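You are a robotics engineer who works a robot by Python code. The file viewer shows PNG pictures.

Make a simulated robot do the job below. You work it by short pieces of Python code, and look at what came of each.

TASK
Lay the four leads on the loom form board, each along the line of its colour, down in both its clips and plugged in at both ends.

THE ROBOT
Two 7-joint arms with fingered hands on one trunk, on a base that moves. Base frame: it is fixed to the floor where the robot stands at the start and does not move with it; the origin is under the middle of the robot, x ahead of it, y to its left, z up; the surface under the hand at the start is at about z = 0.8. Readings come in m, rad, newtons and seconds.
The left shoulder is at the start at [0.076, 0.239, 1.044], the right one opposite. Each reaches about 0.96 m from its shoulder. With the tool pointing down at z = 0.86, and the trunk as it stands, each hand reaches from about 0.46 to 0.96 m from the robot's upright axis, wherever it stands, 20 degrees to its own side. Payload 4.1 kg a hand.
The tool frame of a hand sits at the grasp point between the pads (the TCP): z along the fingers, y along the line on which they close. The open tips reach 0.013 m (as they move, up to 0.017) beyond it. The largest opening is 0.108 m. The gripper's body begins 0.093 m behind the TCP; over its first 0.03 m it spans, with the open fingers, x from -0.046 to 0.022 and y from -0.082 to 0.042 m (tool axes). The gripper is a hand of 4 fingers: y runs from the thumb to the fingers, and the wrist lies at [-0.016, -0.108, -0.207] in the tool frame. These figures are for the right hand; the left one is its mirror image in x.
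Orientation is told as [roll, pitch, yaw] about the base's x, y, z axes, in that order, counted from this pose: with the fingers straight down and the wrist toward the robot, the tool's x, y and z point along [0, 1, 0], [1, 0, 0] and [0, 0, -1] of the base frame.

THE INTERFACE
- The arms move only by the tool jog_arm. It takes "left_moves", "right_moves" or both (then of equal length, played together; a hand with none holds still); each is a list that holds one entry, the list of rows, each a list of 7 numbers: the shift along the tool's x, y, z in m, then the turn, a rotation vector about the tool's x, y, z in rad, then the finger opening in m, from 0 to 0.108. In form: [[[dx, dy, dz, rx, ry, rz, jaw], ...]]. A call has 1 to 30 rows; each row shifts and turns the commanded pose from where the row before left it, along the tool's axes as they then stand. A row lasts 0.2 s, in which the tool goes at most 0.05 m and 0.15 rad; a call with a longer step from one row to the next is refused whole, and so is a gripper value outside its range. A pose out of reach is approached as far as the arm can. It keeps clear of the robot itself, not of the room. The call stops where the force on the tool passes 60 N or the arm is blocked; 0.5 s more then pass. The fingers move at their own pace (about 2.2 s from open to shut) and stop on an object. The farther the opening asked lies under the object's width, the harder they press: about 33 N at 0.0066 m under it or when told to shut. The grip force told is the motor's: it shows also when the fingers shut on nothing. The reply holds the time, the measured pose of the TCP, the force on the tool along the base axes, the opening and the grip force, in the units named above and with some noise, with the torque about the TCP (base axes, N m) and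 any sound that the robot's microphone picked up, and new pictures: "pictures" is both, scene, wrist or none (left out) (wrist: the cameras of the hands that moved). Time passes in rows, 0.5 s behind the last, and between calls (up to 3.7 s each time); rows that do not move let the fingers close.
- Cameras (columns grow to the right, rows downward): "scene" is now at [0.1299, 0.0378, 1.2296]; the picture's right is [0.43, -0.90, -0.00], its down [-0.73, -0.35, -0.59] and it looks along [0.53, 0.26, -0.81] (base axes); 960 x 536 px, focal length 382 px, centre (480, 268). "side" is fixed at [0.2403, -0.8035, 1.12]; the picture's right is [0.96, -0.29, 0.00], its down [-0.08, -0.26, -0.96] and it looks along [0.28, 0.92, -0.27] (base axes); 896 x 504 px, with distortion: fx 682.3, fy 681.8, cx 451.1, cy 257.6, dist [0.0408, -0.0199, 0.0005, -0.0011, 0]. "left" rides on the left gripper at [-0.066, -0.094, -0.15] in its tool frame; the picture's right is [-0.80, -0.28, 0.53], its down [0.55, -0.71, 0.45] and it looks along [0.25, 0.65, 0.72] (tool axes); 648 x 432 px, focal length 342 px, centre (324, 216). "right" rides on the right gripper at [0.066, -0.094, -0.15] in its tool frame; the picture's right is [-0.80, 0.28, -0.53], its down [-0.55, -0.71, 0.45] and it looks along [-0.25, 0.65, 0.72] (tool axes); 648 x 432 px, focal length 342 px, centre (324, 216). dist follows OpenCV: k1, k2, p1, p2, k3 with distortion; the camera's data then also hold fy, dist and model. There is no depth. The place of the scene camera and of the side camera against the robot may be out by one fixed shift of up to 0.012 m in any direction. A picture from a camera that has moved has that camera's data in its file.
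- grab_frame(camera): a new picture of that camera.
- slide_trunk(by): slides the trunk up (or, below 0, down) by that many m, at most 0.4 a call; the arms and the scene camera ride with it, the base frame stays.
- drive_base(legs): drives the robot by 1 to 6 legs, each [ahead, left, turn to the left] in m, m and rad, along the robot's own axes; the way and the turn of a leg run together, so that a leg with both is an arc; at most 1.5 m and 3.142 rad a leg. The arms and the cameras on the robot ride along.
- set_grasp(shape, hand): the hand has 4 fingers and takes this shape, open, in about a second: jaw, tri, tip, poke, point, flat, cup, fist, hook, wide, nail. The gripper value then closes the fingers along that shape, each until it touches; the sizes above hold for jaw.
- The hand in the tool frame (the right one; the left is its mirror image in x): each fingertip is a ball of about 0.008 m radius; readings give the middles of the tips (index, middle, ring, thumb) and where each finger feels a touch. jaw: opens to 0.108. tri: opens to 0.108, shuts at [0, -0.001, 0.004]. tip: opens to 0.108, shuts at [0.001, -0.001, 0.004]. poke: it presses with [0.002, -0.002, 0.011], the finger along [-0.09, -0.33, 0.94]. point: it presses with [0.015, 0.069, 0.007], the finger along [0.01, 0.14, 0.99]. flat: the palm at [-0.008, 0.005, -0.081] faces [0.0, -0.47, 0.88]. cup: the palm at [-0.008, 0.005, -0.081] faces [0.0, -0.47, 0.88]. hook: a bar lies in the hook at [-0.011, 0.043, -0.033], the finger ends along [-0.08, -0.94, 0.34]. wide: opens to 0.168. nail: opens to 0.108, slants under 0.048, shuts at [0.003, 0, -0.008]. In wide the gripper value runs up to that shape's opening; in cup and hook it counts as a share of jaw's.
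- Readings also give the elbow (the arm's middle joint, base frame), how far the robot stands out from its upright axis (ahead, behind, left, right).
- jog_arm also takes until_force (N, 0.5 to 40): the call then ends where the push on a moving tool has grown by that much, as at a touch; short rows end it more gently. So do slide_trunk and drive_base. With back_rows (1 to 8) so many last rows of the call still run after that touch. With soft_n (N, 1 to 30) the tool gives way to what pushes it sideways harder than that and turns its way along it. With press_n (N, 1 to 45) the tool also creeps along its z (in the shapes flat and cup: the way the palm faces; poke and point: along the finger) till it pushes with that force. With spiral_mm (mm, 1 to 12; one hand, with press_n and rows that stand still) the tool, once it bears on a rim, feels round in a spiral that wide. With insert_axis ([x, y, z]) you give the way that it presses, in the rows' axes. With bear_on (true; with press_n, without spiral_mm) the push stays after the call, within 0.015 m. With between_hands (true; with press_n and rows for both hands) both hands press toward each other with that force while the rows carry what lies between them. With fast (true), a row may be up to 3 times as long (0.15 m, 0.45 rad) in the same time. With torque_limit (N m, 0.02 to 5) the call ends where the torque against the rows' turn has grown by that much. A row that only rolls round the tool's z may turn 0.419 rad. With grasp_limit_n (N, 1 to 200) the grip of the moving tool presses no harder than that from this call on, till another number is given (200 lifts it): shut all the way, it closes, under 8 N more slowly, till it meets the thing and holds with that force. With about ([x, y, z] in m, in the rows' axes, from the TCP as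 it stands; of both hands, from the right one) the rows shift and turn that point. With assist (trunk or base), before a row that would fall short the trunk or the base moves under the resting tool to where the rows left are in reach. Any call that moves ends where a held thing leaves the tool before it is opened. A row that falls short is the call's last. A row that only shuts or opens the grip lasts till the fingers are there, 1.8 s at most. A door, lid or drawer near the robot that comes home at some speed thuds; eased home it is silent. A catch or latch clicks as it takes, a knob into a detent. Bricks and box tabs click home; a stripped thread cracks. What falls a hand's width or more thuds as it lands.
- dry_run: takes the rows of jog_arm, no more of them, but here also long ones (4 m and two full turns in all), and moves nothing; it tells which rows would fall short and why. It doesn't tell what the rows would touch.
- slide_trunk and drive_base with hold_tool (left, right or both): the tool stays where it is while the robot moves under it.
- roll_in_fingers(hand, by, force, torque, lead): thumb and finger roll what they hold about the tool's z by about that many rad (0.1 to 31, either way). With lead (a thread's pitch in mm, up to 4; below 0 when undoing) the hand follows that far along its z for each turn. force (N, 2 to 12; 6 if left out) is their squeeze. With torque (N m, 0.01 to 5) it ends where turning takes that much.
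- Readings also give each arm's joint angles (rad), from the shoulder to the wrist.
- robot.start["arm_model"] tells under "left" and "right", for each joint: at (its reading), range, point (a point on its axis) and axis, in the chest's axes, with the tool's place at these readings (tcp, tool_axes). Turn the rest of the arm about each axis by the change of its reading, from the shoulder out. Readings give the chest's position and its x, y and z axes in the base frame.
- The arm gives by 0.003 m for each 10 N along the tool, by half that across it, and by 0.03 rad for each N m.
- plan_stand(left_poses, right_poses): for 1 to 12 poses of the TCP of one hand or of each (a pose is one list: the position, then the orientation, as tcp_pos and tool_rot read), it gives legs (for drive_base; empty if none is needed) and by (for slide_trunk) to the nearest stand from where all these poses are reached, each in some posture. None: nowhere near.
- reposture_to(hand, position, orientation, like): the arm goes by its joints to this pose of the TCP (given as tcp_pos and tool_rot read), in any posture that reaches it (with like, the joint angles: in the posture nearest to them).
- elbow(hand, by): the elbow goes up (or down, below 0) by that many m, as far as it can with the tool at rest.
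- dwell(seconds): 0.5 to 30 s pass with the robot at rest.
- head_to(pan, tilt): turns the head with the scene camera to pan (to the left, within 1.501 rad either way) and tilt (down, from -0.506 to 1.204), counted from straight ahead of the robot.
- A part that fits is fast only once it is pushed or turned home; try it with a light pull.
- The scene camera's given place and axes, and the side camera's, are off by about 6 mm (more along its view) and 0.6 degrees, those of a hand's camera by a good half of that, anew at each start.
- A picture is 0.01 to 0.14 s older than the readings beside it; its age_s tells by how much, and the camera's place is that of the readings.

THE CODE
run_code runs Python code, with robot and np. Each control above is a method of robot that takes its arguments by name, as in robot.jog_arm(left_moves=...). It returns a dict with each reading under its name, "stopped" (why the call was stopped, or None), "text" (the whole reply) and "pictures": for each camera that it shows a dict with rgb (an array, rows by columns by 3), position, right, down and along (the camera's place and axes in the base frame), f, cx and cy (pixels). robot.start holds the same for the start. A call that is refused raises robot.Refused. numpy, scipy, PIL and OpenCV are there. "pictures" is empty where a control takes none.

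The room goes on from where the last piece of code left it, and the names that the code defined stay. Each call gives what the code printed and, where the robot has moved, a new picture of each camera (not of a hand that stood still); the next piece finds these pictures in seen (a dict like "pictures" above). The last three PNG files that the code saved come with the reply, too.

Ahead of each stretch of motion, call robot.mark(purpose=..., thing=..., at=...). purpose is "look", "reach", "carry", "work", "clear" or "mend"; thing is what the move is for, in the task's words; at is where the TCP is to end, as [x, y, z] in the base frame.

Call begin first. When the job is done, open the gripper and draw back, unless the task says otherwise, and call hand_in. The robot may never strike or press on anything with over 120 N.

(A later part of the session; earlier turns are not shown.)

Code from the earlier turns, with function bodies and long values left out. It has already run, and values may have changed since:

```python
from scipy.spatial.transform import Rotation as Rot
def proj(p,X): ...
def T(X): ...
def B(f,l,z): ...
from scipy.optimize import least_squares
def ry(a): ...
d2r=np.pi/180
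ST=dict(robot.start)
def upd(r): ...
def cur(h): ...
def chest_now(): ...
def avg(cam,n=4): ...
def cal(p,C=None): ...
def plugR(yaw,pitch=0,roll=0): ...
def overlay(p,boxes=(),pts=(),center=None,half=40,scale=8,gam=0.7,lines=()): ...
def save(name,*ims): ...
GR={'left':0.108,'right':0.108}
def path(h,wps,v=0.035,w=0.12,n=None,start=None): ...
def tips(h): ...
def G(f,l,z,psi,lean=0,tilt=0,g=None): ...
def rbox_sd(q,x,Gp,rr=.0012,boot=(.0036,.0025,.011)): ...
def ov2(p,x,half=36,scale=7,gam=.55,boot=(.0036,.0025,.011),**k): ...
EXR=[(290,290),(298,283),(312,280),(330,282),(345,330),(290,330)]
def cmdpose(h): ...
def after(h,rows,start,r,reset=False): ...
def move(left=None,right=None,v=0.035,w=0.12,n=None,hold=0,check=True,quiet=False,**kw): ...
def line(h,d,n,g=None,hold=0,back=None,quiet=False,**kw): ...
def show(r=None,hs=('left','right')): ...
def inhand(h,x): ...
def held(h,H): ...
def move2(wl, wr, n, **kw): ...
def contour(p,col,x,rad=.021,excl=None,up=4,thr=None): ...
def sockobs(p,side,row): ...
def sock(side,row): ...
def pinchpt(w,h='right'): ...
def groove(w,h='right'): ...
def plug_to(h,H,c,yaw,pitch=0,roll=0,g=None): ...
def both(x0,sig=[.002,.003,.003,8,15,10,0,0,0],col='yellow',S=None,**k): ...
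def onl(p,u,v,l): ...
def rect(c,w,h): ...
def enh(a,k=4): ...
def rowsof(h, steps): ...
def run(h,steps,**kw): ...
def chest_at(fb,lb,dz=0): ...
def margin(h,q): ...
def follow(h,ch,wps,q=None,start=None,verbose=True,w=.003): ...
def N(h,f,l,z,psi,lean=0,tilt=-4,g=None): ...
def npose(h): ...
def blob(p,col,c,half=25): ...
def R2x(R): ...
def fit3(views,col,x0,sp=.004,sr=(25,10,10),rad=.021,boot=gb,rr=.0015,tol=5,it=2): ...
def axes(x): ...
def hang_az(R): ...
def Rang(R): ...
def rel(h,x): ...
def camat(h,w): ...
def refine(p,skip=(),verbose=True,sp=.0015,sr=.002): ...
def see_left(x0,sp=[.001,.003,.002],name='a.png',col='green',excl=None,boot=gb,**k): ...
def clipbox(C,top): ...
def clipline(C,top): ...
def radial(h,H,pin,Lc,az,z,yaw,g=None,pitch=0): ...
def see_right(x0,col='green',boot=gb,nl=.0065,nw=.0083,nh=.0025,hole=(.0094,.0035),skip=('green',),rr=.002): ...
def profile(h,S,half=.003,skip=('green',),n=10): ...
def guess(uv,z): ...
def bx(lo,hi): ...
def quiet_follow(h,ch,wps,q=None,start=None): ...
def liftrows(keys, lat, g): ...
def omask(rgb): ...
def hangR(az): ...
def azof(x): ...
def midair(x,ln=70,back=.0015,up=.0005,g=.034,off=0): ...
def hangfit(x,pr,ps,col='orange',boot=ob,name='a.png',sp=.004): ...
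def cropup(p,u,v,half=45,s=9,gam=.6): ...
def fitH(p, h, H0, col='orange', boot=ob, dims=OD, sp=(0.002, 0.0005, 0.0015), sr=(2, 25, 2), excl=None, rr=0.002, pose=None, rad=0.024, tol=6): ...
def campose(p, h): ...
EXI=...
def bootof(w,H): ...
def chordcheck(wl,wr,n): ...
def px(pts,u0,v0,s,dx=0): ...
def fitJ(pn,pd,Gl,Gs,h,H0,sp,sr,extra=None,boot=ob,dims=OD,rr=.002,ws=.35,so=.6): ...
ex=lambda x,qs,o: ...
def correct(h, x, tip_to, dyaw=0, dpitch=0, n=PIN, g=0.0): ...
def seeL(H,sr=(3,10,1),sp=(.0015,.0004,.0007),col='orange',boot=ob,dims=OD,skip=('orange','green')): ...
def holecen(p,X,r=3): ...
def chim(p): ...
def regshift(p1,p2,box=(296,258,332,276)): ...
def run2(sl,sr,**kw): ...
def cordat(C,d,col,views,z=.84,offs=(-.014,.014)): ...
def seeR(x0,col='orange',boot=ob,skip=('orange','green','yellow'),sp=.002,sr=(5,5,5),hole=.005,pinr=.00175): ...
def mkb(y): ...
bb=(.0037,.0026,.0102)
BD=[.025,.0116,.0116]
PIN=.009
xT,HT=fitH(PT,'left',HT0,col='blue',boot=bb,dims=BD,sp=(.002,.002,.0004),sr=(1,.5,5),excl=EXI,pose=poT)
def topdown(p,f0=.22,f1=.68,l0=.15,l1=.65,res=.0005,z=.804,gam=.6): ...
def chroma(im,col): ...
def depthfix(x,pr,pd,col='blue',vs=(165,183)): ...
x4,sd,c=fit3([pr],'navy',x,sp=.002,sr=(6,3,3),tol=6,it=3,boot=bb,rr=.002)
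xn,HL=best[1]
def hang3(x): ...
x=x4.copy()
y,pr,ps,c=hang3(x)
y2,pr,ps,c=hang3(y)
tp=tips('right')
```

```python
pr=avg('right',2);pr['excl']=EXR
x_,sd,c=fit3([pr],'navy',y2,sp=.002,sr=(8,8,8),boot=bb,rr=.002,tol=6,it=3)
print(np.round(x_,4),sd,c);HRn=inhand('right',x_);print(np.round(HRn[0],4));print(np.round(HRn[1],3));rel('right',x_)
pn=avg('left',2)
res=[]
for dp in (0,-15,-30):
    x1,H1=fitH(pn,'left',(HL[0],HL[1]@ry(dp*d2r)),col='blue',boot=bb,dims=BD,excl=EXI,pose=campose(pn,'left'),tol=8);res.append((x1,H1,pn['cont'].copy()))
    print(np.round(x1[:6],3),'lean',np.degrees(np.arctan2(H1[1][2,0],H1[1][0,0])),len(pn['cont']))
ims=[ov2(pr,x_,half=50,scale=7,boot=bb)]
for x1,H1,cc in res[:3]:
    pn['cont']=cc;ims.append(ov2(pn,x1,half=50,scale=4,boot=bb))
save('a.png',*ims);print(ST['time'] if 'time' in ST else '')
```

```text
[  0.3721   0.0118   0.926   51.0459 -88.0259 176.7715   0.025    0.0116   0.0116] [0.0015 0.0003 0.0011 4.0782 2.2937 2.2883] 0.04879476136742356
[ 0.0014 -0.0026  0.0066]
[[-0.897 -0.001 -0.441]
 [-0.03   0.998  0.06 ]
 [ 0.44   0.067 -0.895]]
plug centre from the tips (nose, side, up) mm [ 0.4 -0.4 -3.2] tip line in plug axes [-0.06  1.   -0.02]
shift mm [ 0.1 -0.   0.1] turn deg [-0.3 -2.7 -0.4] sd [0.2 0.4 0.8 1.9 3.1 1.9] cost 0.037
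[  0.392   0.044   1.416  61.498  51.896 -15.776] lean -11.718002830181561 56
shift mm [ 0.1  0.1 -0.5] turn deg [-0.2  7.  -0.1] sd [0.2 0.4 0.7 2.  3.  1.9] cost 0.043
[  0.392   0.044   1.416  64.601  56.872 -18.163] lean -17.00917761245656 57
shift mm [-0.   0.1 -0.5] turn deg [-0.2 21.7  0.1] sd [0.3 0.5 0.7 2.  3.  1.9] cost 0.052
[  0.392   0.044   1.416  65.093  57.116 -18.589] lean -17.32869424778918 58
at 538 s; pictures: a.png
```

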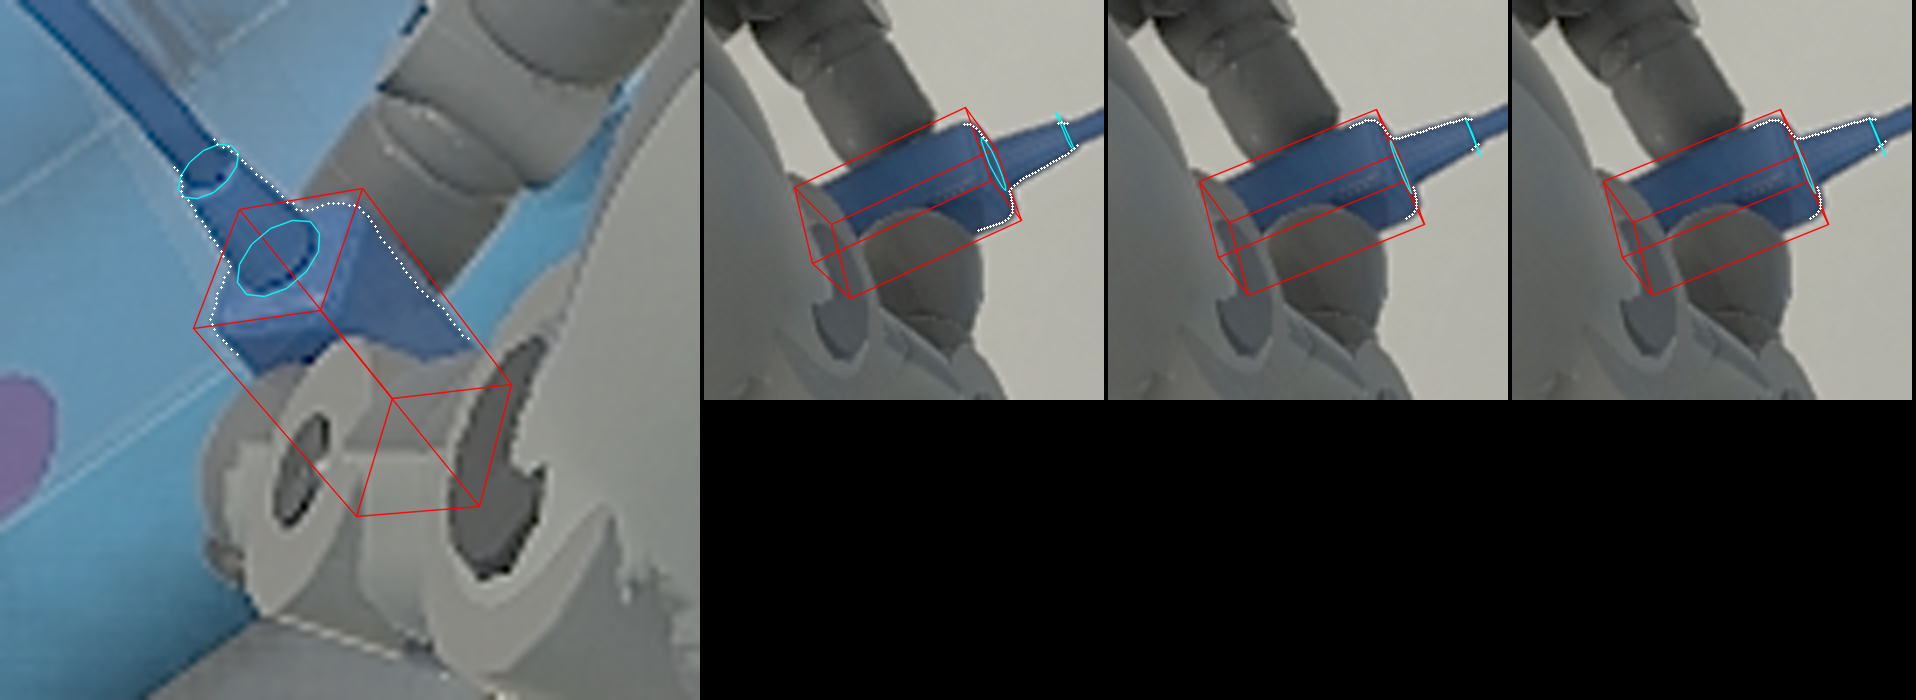

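```python
HR=HRn;HL=res[1][1]
print('now chord',np.linalg.norm(held('left',HL)[1]-held('right',HR)[1]),npose('left'))
wl=[N('left',.385,.04,1.36,-38,38,6),N('left',.375,.04,1.25,-30,32,2),N('left',.37,.038,1.095,-17,30,-1),N('left',.37,.035,.925,-2,34,-3)]
wr=[G(.365,-.14,.93,-32,48),G(.36,-.295,.94,-20,22),G(.36,-.402,.95,-8,-5),G(.362,-.44,.945,0,-24)]
print(chordcheck(wl,wr,[7,5,5,7]))
ch=chest_now()
ql=follow('left',ch,wl);qr=follow('right',ch,wr)
```

```text
now chord 0.44778648032683255 [0.3902 0.0426 1.4179]
[0.447 0.444 0.439 0.433 0.427 0.423 0.419 0.416 0.412 0.41  0.41  0.41  0.41  0.412 0.415 0.419 0.421 0.422 0.424 0.427 0.431 0.435 0.438 0.441]
[0.39  0.044 1.355] err 0.0000 marg 0.24 q [ 1.85  1.05 -1.39  2.27  0.94 -1.42  0.86] elb [0.15 0.38 1.49] {}
[0.378 0.044 1.244] err 0.0000 marg 0.20 q [ 1.71  0.97 -1.48  2.31  0.84 -1.5   1.08] elb [0.18 0.37 1.44] {}
[0.372 0.043 1.089] err 0.0000 marg 0.21 q [ 1.5   0.77 -1.64  2.21  0.65 -1.64  1.37] elb [0.22 0.33 1.35] {}
[0.37  0.041 0.919] err 0.0000 marg 0.29 q [ 1.28  0.5  -1.8   1.86  0.56 -1.72  1.57] elb [0.22 0.26 1.23] {'lid': 0.029}
[ 0.363 -0.142  0.933] err 0.0000 marg 0.51 q [ 0.22  0.49 -0.82  2.   -0.32 -1.07  2.02] elb [-0.05 -0.45  0.97] {}
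[ 0.359 -0.296  0.944] err 0.0000 marg 0.37 q [ 0.35  0.95 -0.81  2.15  0.19 -1.16  1.66] elb [-0.02 -0.58  1.1 ] {}
[ 0.36  -0.402  0.954] err 0.0000 marg 0.37 q [ 0.5   1.16 -0.92  2.12  0.35 -1.23  1.29] elb [-0.   -0.62  1.18] {}
[ 0.362 -0.438  0.949] err 0.0000 marg 0.40 q [ 0.57  1.17 -1.06  2.09  0.22 -1.33  1.09] elb [ 0.01 -0.62  1.19] {}
at 538 s; pictures: none, as the robot has not moved
```

```python
robot.mark(purpose='carry',thing='blue lead',at=[float(v) for v in wl[-1][0]])
r=move2(wl,wr,[7,5,5,7])
pn=avg('left',2);res=[]
for dp in (0,15,30):
    x1,H1=fitH(pn,'left',(HL[0],HL[1]@ry(dp*d2r)),col='blue',boot=bb,dims=BD,excl=EXI,pose=campose(pn,'left'),tol=8);res.append((x1,H1,pn['cont'].copy()))
    print(np.round(x1[:6],3),'lean',np.degrees(np.arctan2(H1[1][2,0],H1[1][0,0])),len(pn['cont']))
ims=[]
for x1,H1,cc in res[:3]:
    pn['cont']=cc;ims.append(ov2(pn,x1,half=50,scale=5,boot=bb))
save('a.png',*ims)
```

```text
{'left_touch': [[-0.0021, 0.0057, -0.0083], None, None, [-0.0017, -0.0053, -0.0084]], 'right_touch': [[0.0022, 0.0048, 0.004], None, None, [0.0008, -0.0073, 0.0041]]}
left G [0.3727 0.0431 0.9134] [-2.  34.  -3.1] F [ 0.1 -0.4 -0.5] w 0.0079 gf 4.3 q [ 1.28  0.5  -1.8   1.86  0.56 -1.72  1.58] elb [0.22 0.26 1.23]
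right G [ 0.362  -0.4408  0.9454] [ -0.1 -24.1  -0.4] F [-0.5  0.7  1. ] w 0.0066 gf 6.1 q [ 0.58  1.18 -1.08  2.1   0.22 -1.33  1.1 ] elb [ 0.01 -0.62  1.19]
shift mm [-0.1 -0.1  0.9] turn deg [ 0.2 11.8  0.2] sd [0.2 0.4 0.8 2.  3.1 1.9] cost 0.044
[ 0.373  0.035  0.921 85.571 39.344  1.496] lean -5.178013389766082 54
shift mm [-0.4 -0.1  0.8] turn deg [ 0.1 -2.9  0.1] sd [0.3 0.4 0.8 2.  3.1 1.9] cost 0.042
[ 0.373  0.035  0.921 85.412 39.103  1.591] lean -4.937884732935177 54
shift mm [-0.6 -0.1  0.7] turn deg [  0.1 -17.7  -0.1] sd [0.5 0.4 0.7 2.  3.1 1.9] cost 0.046
[ 0.373  0.035  0.921 85.251 38.875  1.687] lean -4.710136858633418 54
at 544 s; pictures: scene, right, left, side, a.png
```

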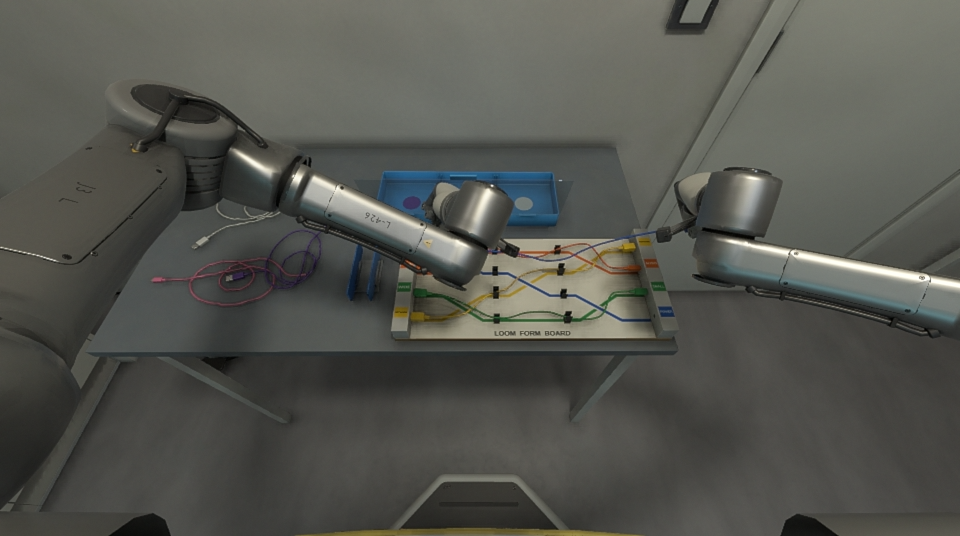

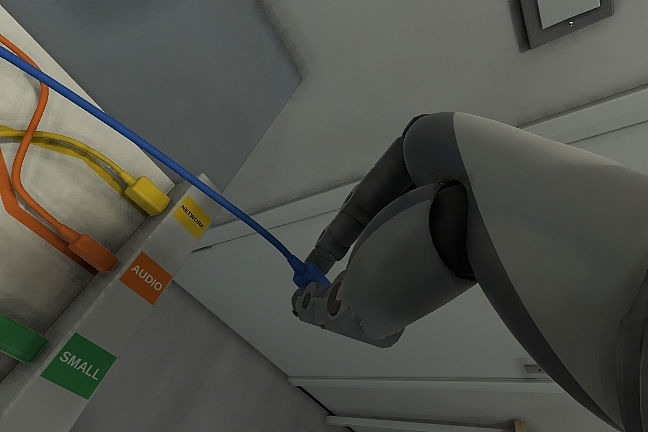

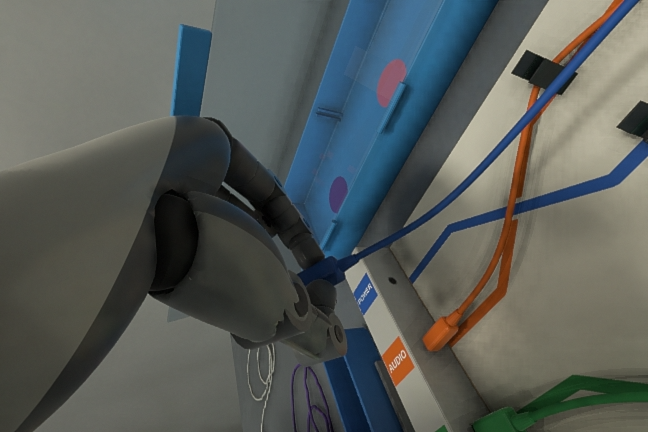

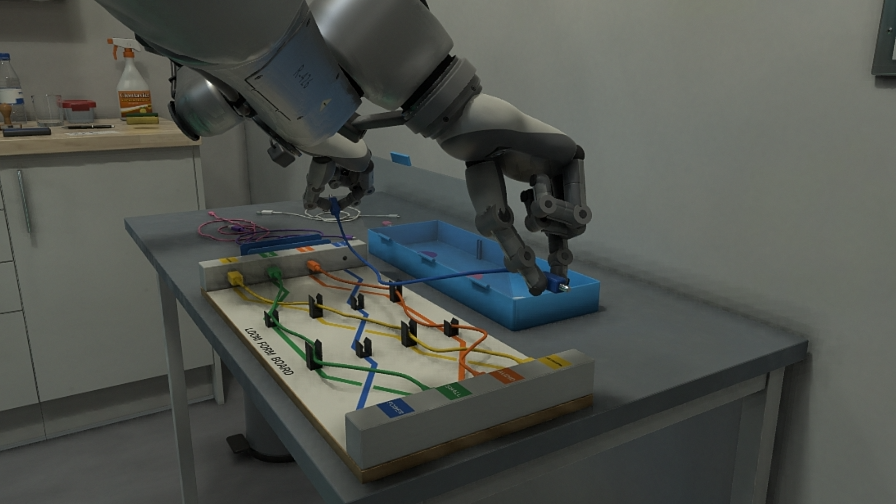

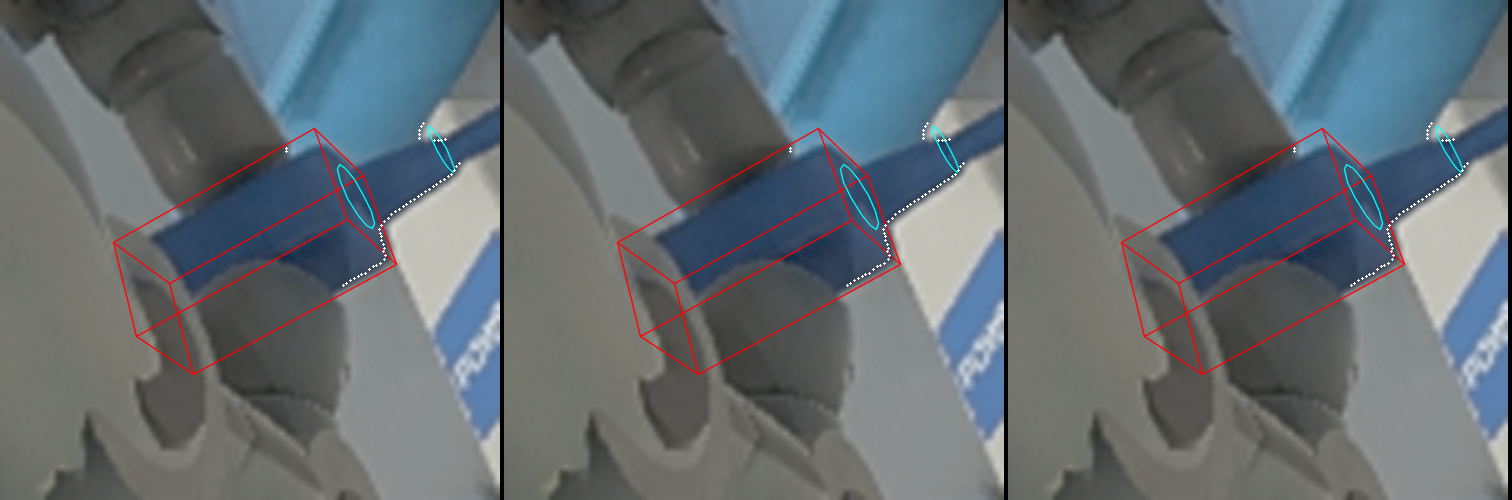

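```python
HL=res[0][1]
pr=avg('right',2);pr['excl']=EXR
x_,H_=fitH(pr,'right',HR,col='blue',boot=bb,dims=BD,excl=EXR,pose=campose(pr,'right'),tol=8,sp=(.002,.0005,.002))
print(np.round(x_[:6],4));rel('right',x_);print(ST['right_fingertips'],ST['right_gripper_width'])
save('a.png',ov2(pr,x_,half=50,scale=8,boot=bb),cropup(seen['side'],552,282,half=30,s=13))
print('chord',np.linalg.norm(held('left',HL)[1]-held('right',H_)[1]))
```

```text
shift mm [-0.6  0.4  2.8] turn deg [-0.9 -1.4 -0.1] sd [0.6 0.5 0.4 1.9 1.7 1.6] cost 0.077
[  0.3599  -0.4402   0.945  -90.1274  -0.6698  -1.1051]
plug centre from the tips (nose, side, up) mm [-0.1  0.2  0.5] tip line in plug axes [-0.08  0.99 -0.08]
[[0.0021, 0.0097, 0.0058], [-0.0093, -0.0024, -0.0631], [-0.0267, -0.0055, -0.0707], [-0.0005, -0.0144, 0.0029]] 0.0066
chord 0.43719066763534586
at 544 s; pictures: a.png
```

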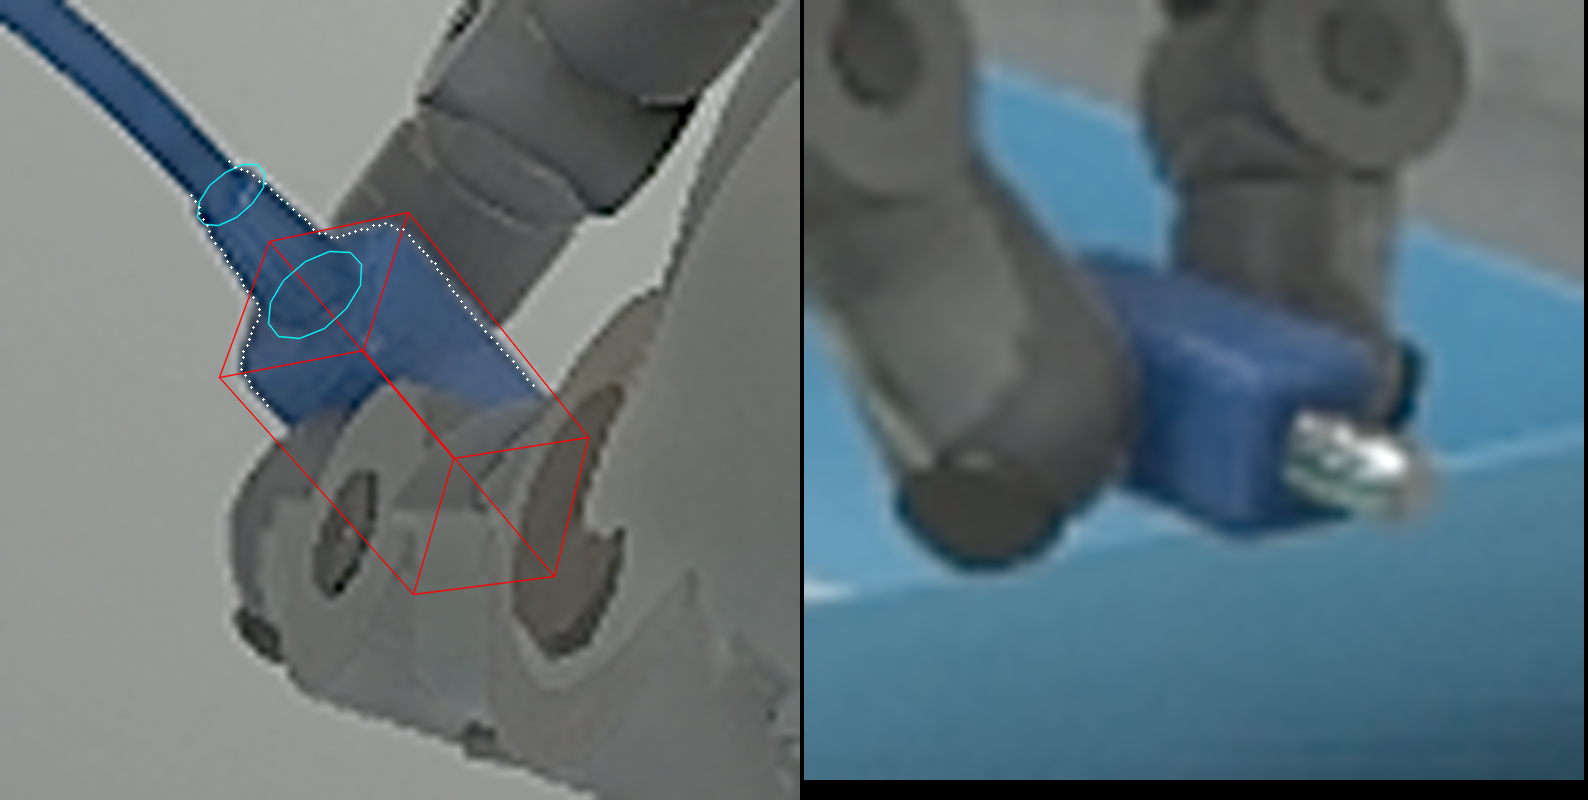

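```python
HR=H_
robot.mark(purpose='work',thing='blue lead (draw it straight)',at=[float(v) for v in cur('right')[0]+B(0,-.032,0)])
r=run('right',[((0,-.005,0),0.)]*4+[((0,-.0025,0),0.)]*8,until_force=1.0)
show(None,('left',))
def leftfit(starts=(0,15,30),col='blue'):
    pn=avg('left',2);res=[]
    for dp in starts:
        x1,H1=fitH(pn,'left',(HL[0],HL[1]@ry(dp*d2r)),col=col,boot=bb,dims=BD,excl=EXI,pose=campose(pn,'left'),tol=8);res.append((x1,H1,pn['cont'].copy()))
        print(np.round(x1[:6],3),'lean',np.degrees(np.arctan2(H1[1][2,0],H1[1][0,0])),len(pn['cont']))
    ims=[]
    for x1,H1,cc in res[:3]:
        pn['cont']=cc;ims.append(ov2(pn,x1,half=50,scale=5,boot=bb))
    save('a.png',*ims);return res
res=leftfit()
print('chord',np.linalg.norm(held('left',res[1][1])[1]-held('right',HR)[1]))
```

```text
STOPPED stopped in row 12 (right hand): the force on the tool changed by as much as was asked; the comm
{'left_touch': [[-0.0024, 0.0072, -0.0075], None, None, [0.0008, -0.0047, -0.0047]], 'right_touch': [[0.002, 0.005, 0.0043], None, None, [0.0009, -0.0073, 0.0022]]}
right G [ 0.363  -0.4732  0.9461] [ -0.  -23.9   0.2] F [-0.3  0.2  0.5] w 0.0072 gf 5.6 q [ 0.55  1.24 -1.05  2.07  0.23 -1.23  1.09] elb [-0.01 -0.64  1.21]
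left G [0.3728 0.0426 0.9137] [-2.  34.  -3.1] F [ 0.1 -0.4 -0.8] w 0.006 gf 4.4 q [ 1.28  0.5  -1.8   1.86  0.56 -1.72  1.58] elb [0.22 0.26 1.23]
shift mm [-0.8 -0.4  2.5] turn deg [ 0.  14.2  0.4] sd [0.4 0.4 0.7 1.9 2.7 1.9] cost 0.127
[ 0.374  0.032  0.922 86.438 25.137  1.037] lean 9.034250403697708 64
shift mm [-1.5 -0.4  2.2] turn deg [-0.  -0.4  0.3] sd [0.5 0.4 0.6 1.9 2.7 1.9] cost 0.12
[ 0.374  0.032  0.922 86.292 24.744  1.117] lean 9.428265395414574 63
shift mm [-2.1 -0.3  1.8] turn deg [ -0.  -15.2   0.1] sd [0.6 0.4 0.5 1.9 2.6 1.9] cost 0.121
[ 0.374  0.032  0.922 86.136 24.525  1.191] lean 9.64855533432489 63
chord 0.4631162105260049
at 548 s; pictures: scene, right, side, a.png
```

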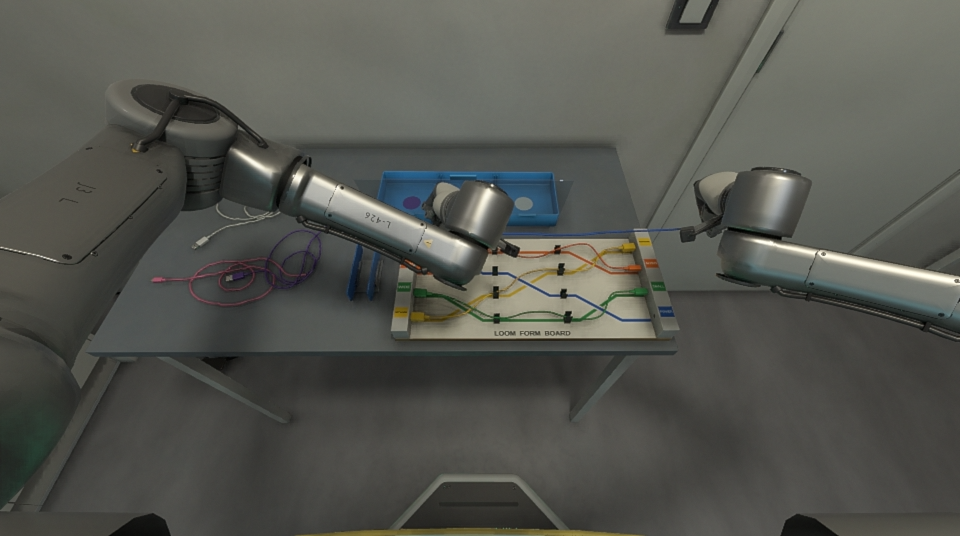

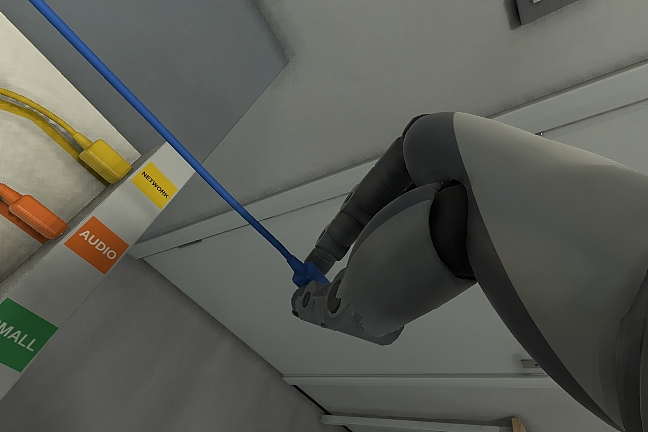

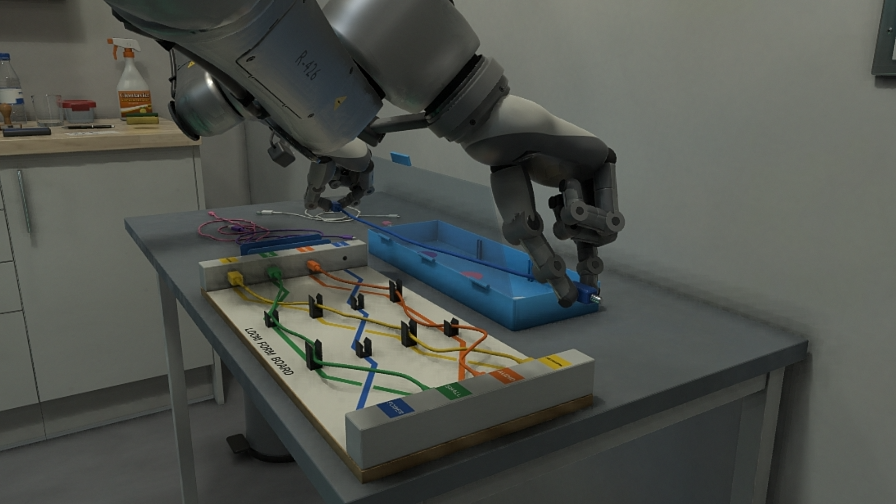

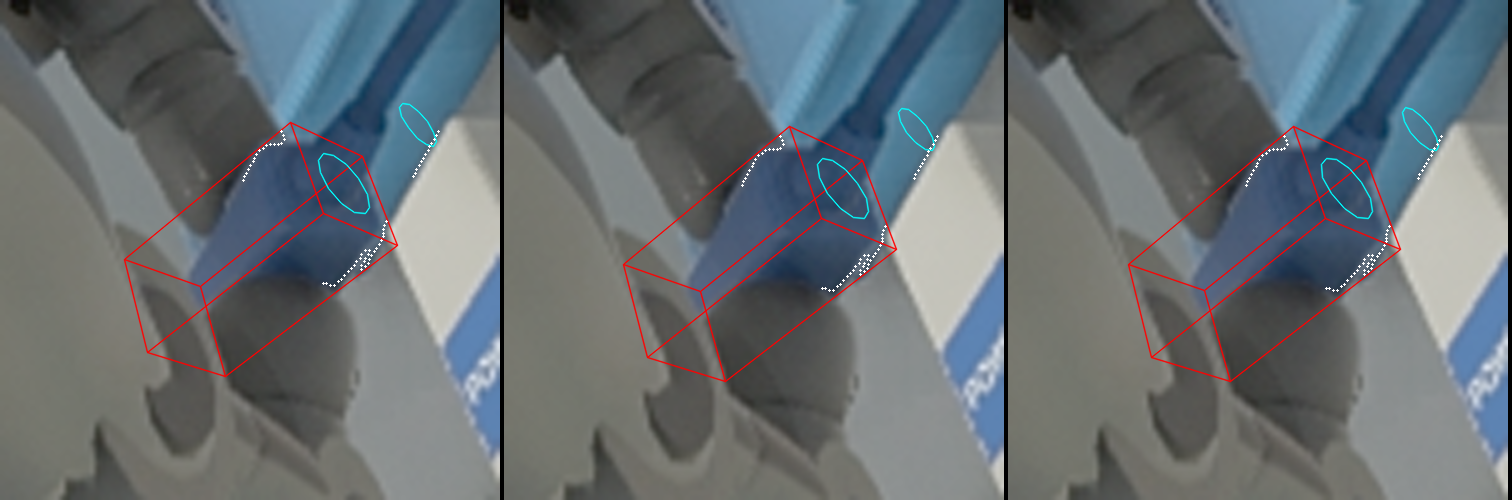

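```python
pn=avg('left',3);res=[]
for dp in (20,30,40):
    x1,H1=fitH(pn,'left',(HL[0],HL[1]@ry(dp*d2r)),col='navy',boot=bb,dims=BD,excl=EXI,pose=campose(pn,'left'),tol=8,sp=(.002,.001,.002),sr=(8,20,6));res.append((x1,H1,pn['cont'].copy()))
    print(np.round(x1[:6],3),'lean',np.degrees(np.arctan2(H1[1][2,0],H1[1][0,0])),len(pn['cont']));rel('left',x1)
ims=[]
for x1,H1,cc in res[:3]:
    pn['cont']=cc;ims.append(ov2(pn,x1,half=45,scale=7,boot=bb))
save('a.png',*ims);pd=avg('side',3)
save('b.png',overlay(pn,center=B(*x1[:3]),half=45,scale=10),overlay(pd,center=B(*x1[:3]),half=25,scale=18,gam=.5),ov2(pd,x1,half=25,scale=18,gam=.5,boot=bb));print(ST['left_fingertips'])
```

```text
shift mm [-1.3 -1.3  2.6] turn deg [-5.1 -8.4  2.3] sd [0.7 0.8 1.  4.3 5.3 4.1] cost 0.127
[ 0.375  0.032  0.923 88.936 27.69  -5.015] lean 6.437748025353109 77
plug centre from the tips (nose, side, up) mm [-0.9 -2.4  0.3] tip line in plug axes [-0.09 -0.99 -0.09]
shift mm [-1.1 -0.2 -1.5] turn deg [8.9 9.2 5.7] sd [0.9 0.8 0.8 3.  2.  3.1] cost 0.097
[ 0.373  0.034  0.919 92.915  0.778  9.468] lean 33.3646766592169 91
plug centre from the tips (nose, side, up) mm [ 0.1 -1.8 -3.3] tip line in plug axes [-0.15 -0.98  0.12]
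shift mm [-1.  -0.2 -1.7] turn deg [ 8.  -0.1  5.6] sd [1.  0.8 0.6 3.  1.9 3.2] cost 0.09
[ 0.373  0.034  0.919 92.05  -0.001  9.166] lean 34.15246730892643 87
plug centre from the tips (nose, side, up) mm [ 0.1 -1.8 -3.3] tip line in plug axes [-0.13 -0.99  0.11]
[[-0.0031, 0.0113, -0.0083], [0.0085, -0.0037, -0.0598], [0.0271, -0.0061, -0.0687], [-0.002, -0.0112, -0.009]]
at 549 s; pictures: a.png
```

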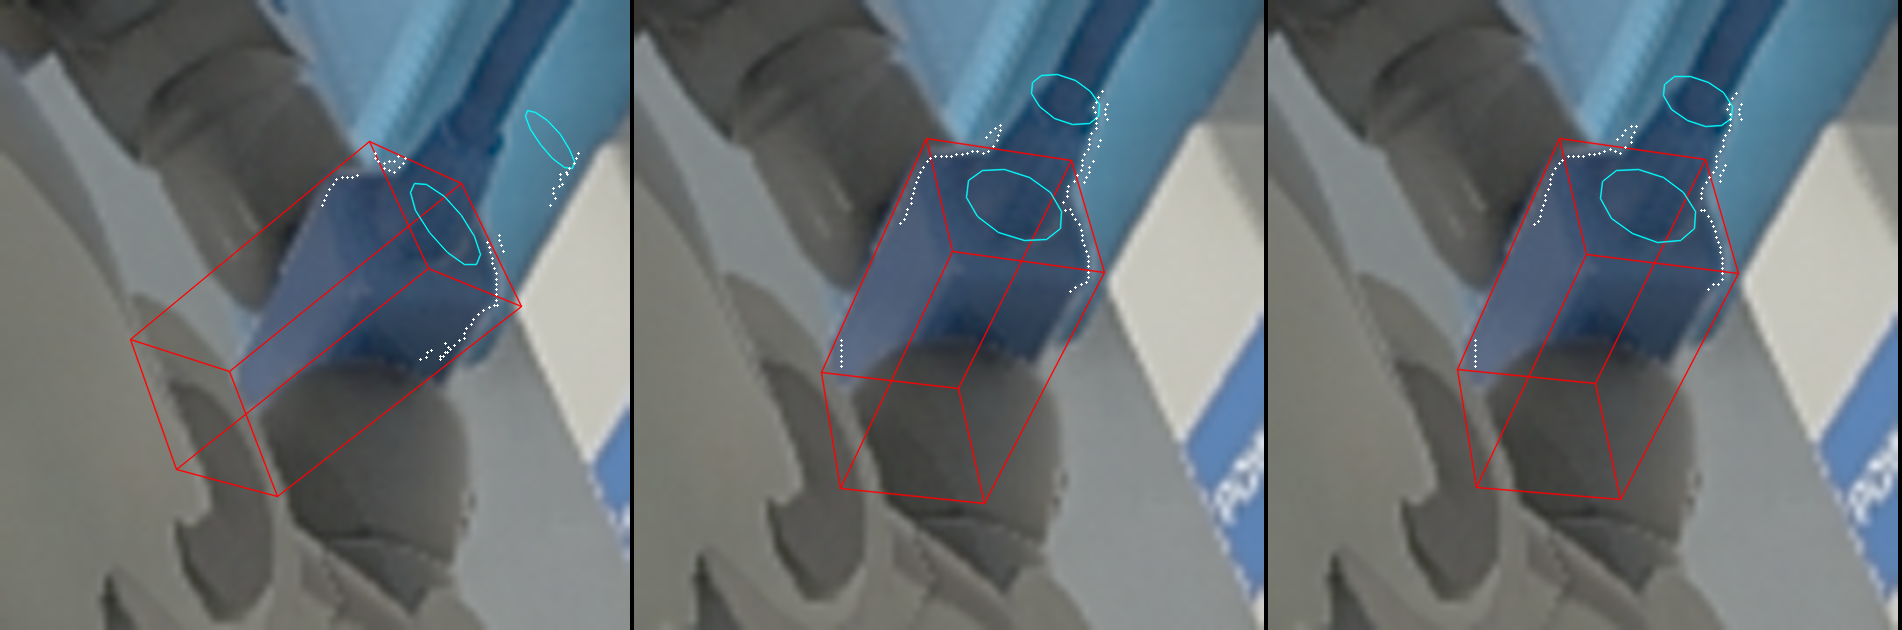

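```python
x1=res[2][0]
save('b.png',overlay(pd,center=B(*x1[:3]),half=25,scale=18,gam=.5),ov2(pd,x1,half=25,scale=18,gam=.5,boot=bb))
save('a.png',overlay(pn,center=B(*x1[:3]),half=45,scale=10))
```

```text
at 549 s; pictures: b.png, a.png
```

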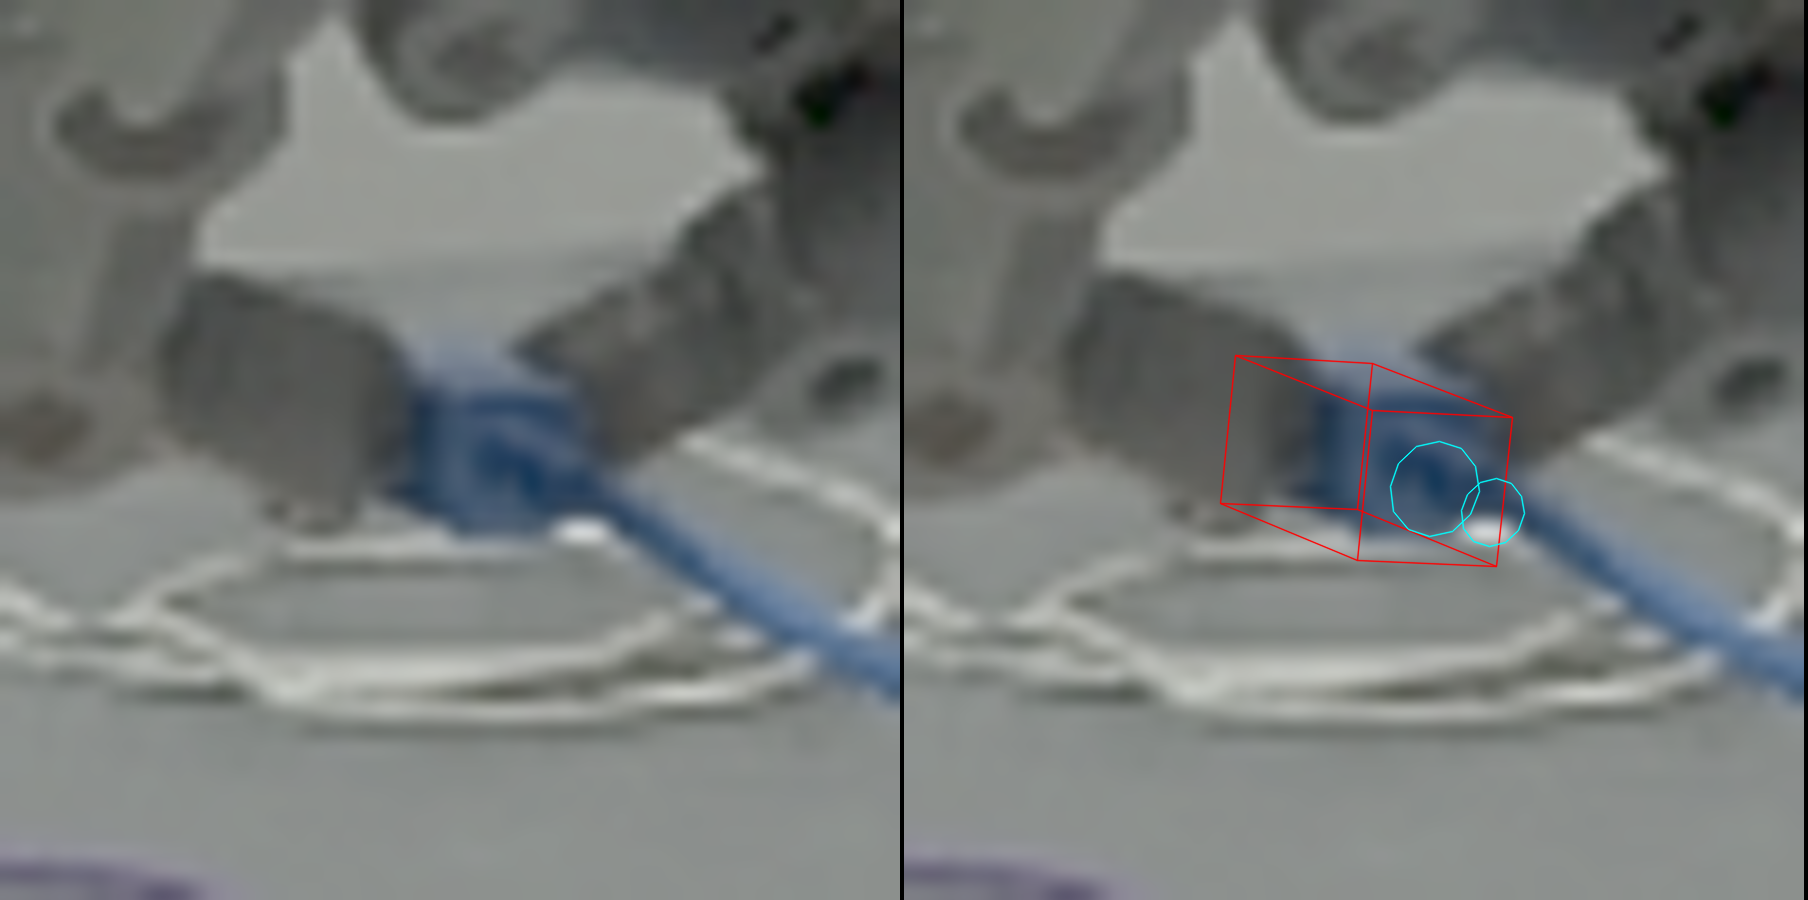

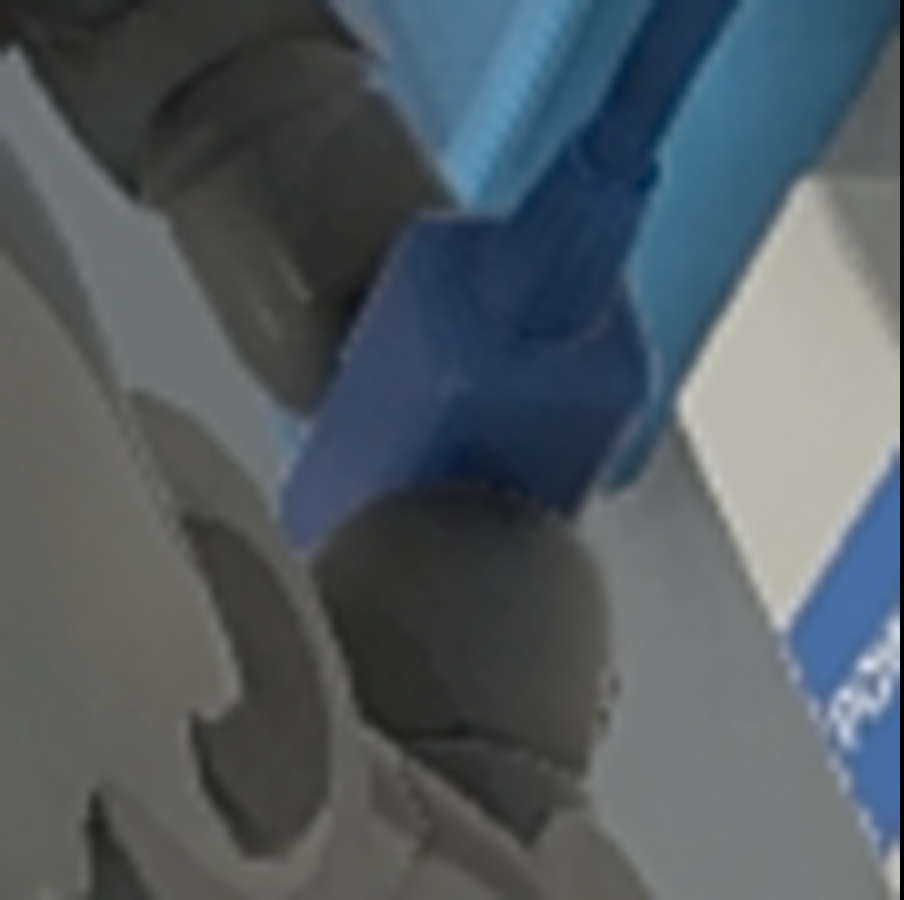

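```python
def fit4(views,x0,sp=.002,sr=(8,8,8),rad=.021,boot=bb,rr=.002,tol=4,it=3,so=.5):
    # like fit3, with a colour, a weight and a small free picture offset for each view
    x=np.array(x0,float);sp=np.ones(3)*sp;sr=np.array(sr)*d2r;c0=x[:3].copy();R0_=plugR(*x[3:6]);y0=np.full(6+2*len(views),1e-3)
    mk=lambda y:np.r_[c0+y[:3]*sp,R2x(R0_@Rot.from_rotvec(y[3:6]*sr).as_matrix()),x[6:]]
    for k in range(it):
        xx=mk(y0);data=[]
        for i,p in enumerate(views):
            Gp=contour(p,p['col'],xx,rad,p.get('excl'));q=cal(p);Gp=Gp[np.abs(rbox_sd(q,xx,Gp+y0[6+2*i:8+2*i]*p.get('so',so),rr,boot))<(p.get('tol',tol) if k==0 else p.get('tol',tol)/2.5)];data.append((q,Gp,p.get('so',so),p.get('sg',.6)));p['cont']=Gp
        def f(y):
            xx=mk(y);r=np.concatenate([rbox_sd(q,xx,Gp+y[6+2*i:8+2*i]*s_,rr,boot)/sg for i,(q,Gp,s_,sg) in enumerate(data)])
            return np.r_[np.sign(r)*np.sqrt(np.log1p(r*r))*.5,y]
        s=least_squares(f,y0,max_nfev=40);y0=s.x
    sd=np.sqrt(np.diag(np.linalg.inv(s.jac.T@s.jac)))[:6]*np.r_[sp*1e3,sr/d2r];print('fit',np.round(mk(y0)[:6],4),'sd',np.round(sd,1),'off',np.round(y0[6:],1),'cost',round(s.cost/len(s.fun),3));return mk(y0)
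pn['col']='navy';pn['excl']=EXI;pn['so']=.5;pd['col']='blue';pd['so']=.4;pd['sg']=.35;pd['tol']=3
x0=x1.copy();x0[2]+=.0012;x0[5]=3;x0[3]=90
x2=fit4([pn,pd],x0);rel('left',x2)
save('a.png',ov2(pn,x2,half=45,scale=10,boot=bb),ov2(pd,x2,half=25,scale=18,gam=.5,boot=bb))
HLn=inhand('left',x2);S=sock(1,3);print(S)
c=S+[0,-PIN-.0125-.008,.0005]
for roll in (x2[5],x2[5]-4,x2[5]+4):
    w=plug_to('left',HLn,c,90,0,roll);print(roll);follow('left',chest_now(),[w])
```

```text
fit [ 0.3726  0.0321  0.9199 88.6431 -2.3826 11.255 ] sd [0.9 0.9 0.6 2.9 1.  2.1] off [-0.5 -0.  -0.2  1. ] cost 0.092
plug centre from the tips (nose, side, up) mm [-1.3 -1.1 -2.7] tip line in plug axes [-0.07 -0.99  0.14]
[0.4044 0.079  0.8301]
11.254950639573561
[0.404 0.058 0.828] err 0.0000 marg 0.36 q [ 1.18  0.4  -1.89  1.54  0.5  -1.54  1.55] elb [0.21 0.23 1.18] {'lid': 0.02, 'box': 0.038, 'Lblk': 0.011}
7.254950639573561
[0.404 0.058 0.828] err 0.0000 marg 0.35 q [ 1.17  0.39 -1.92  1.55  0.43 -1.57  1.62] elb [0.21 0.23 1.18] {'lid': 0.026, 'Lblk': 0.011}
15.254950639573561
[0.404 0.058 0.828] err 0.0000 marg 0.36 q [ 1.19  0.4  -1.87  1.53  0.56 -1.51  1.49] elb [0.21 0.23 1.19] {'lid': 0.013, 'box': 0.035, 'Lblk': 0.011}
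at 549 s; pictures: a.png
```

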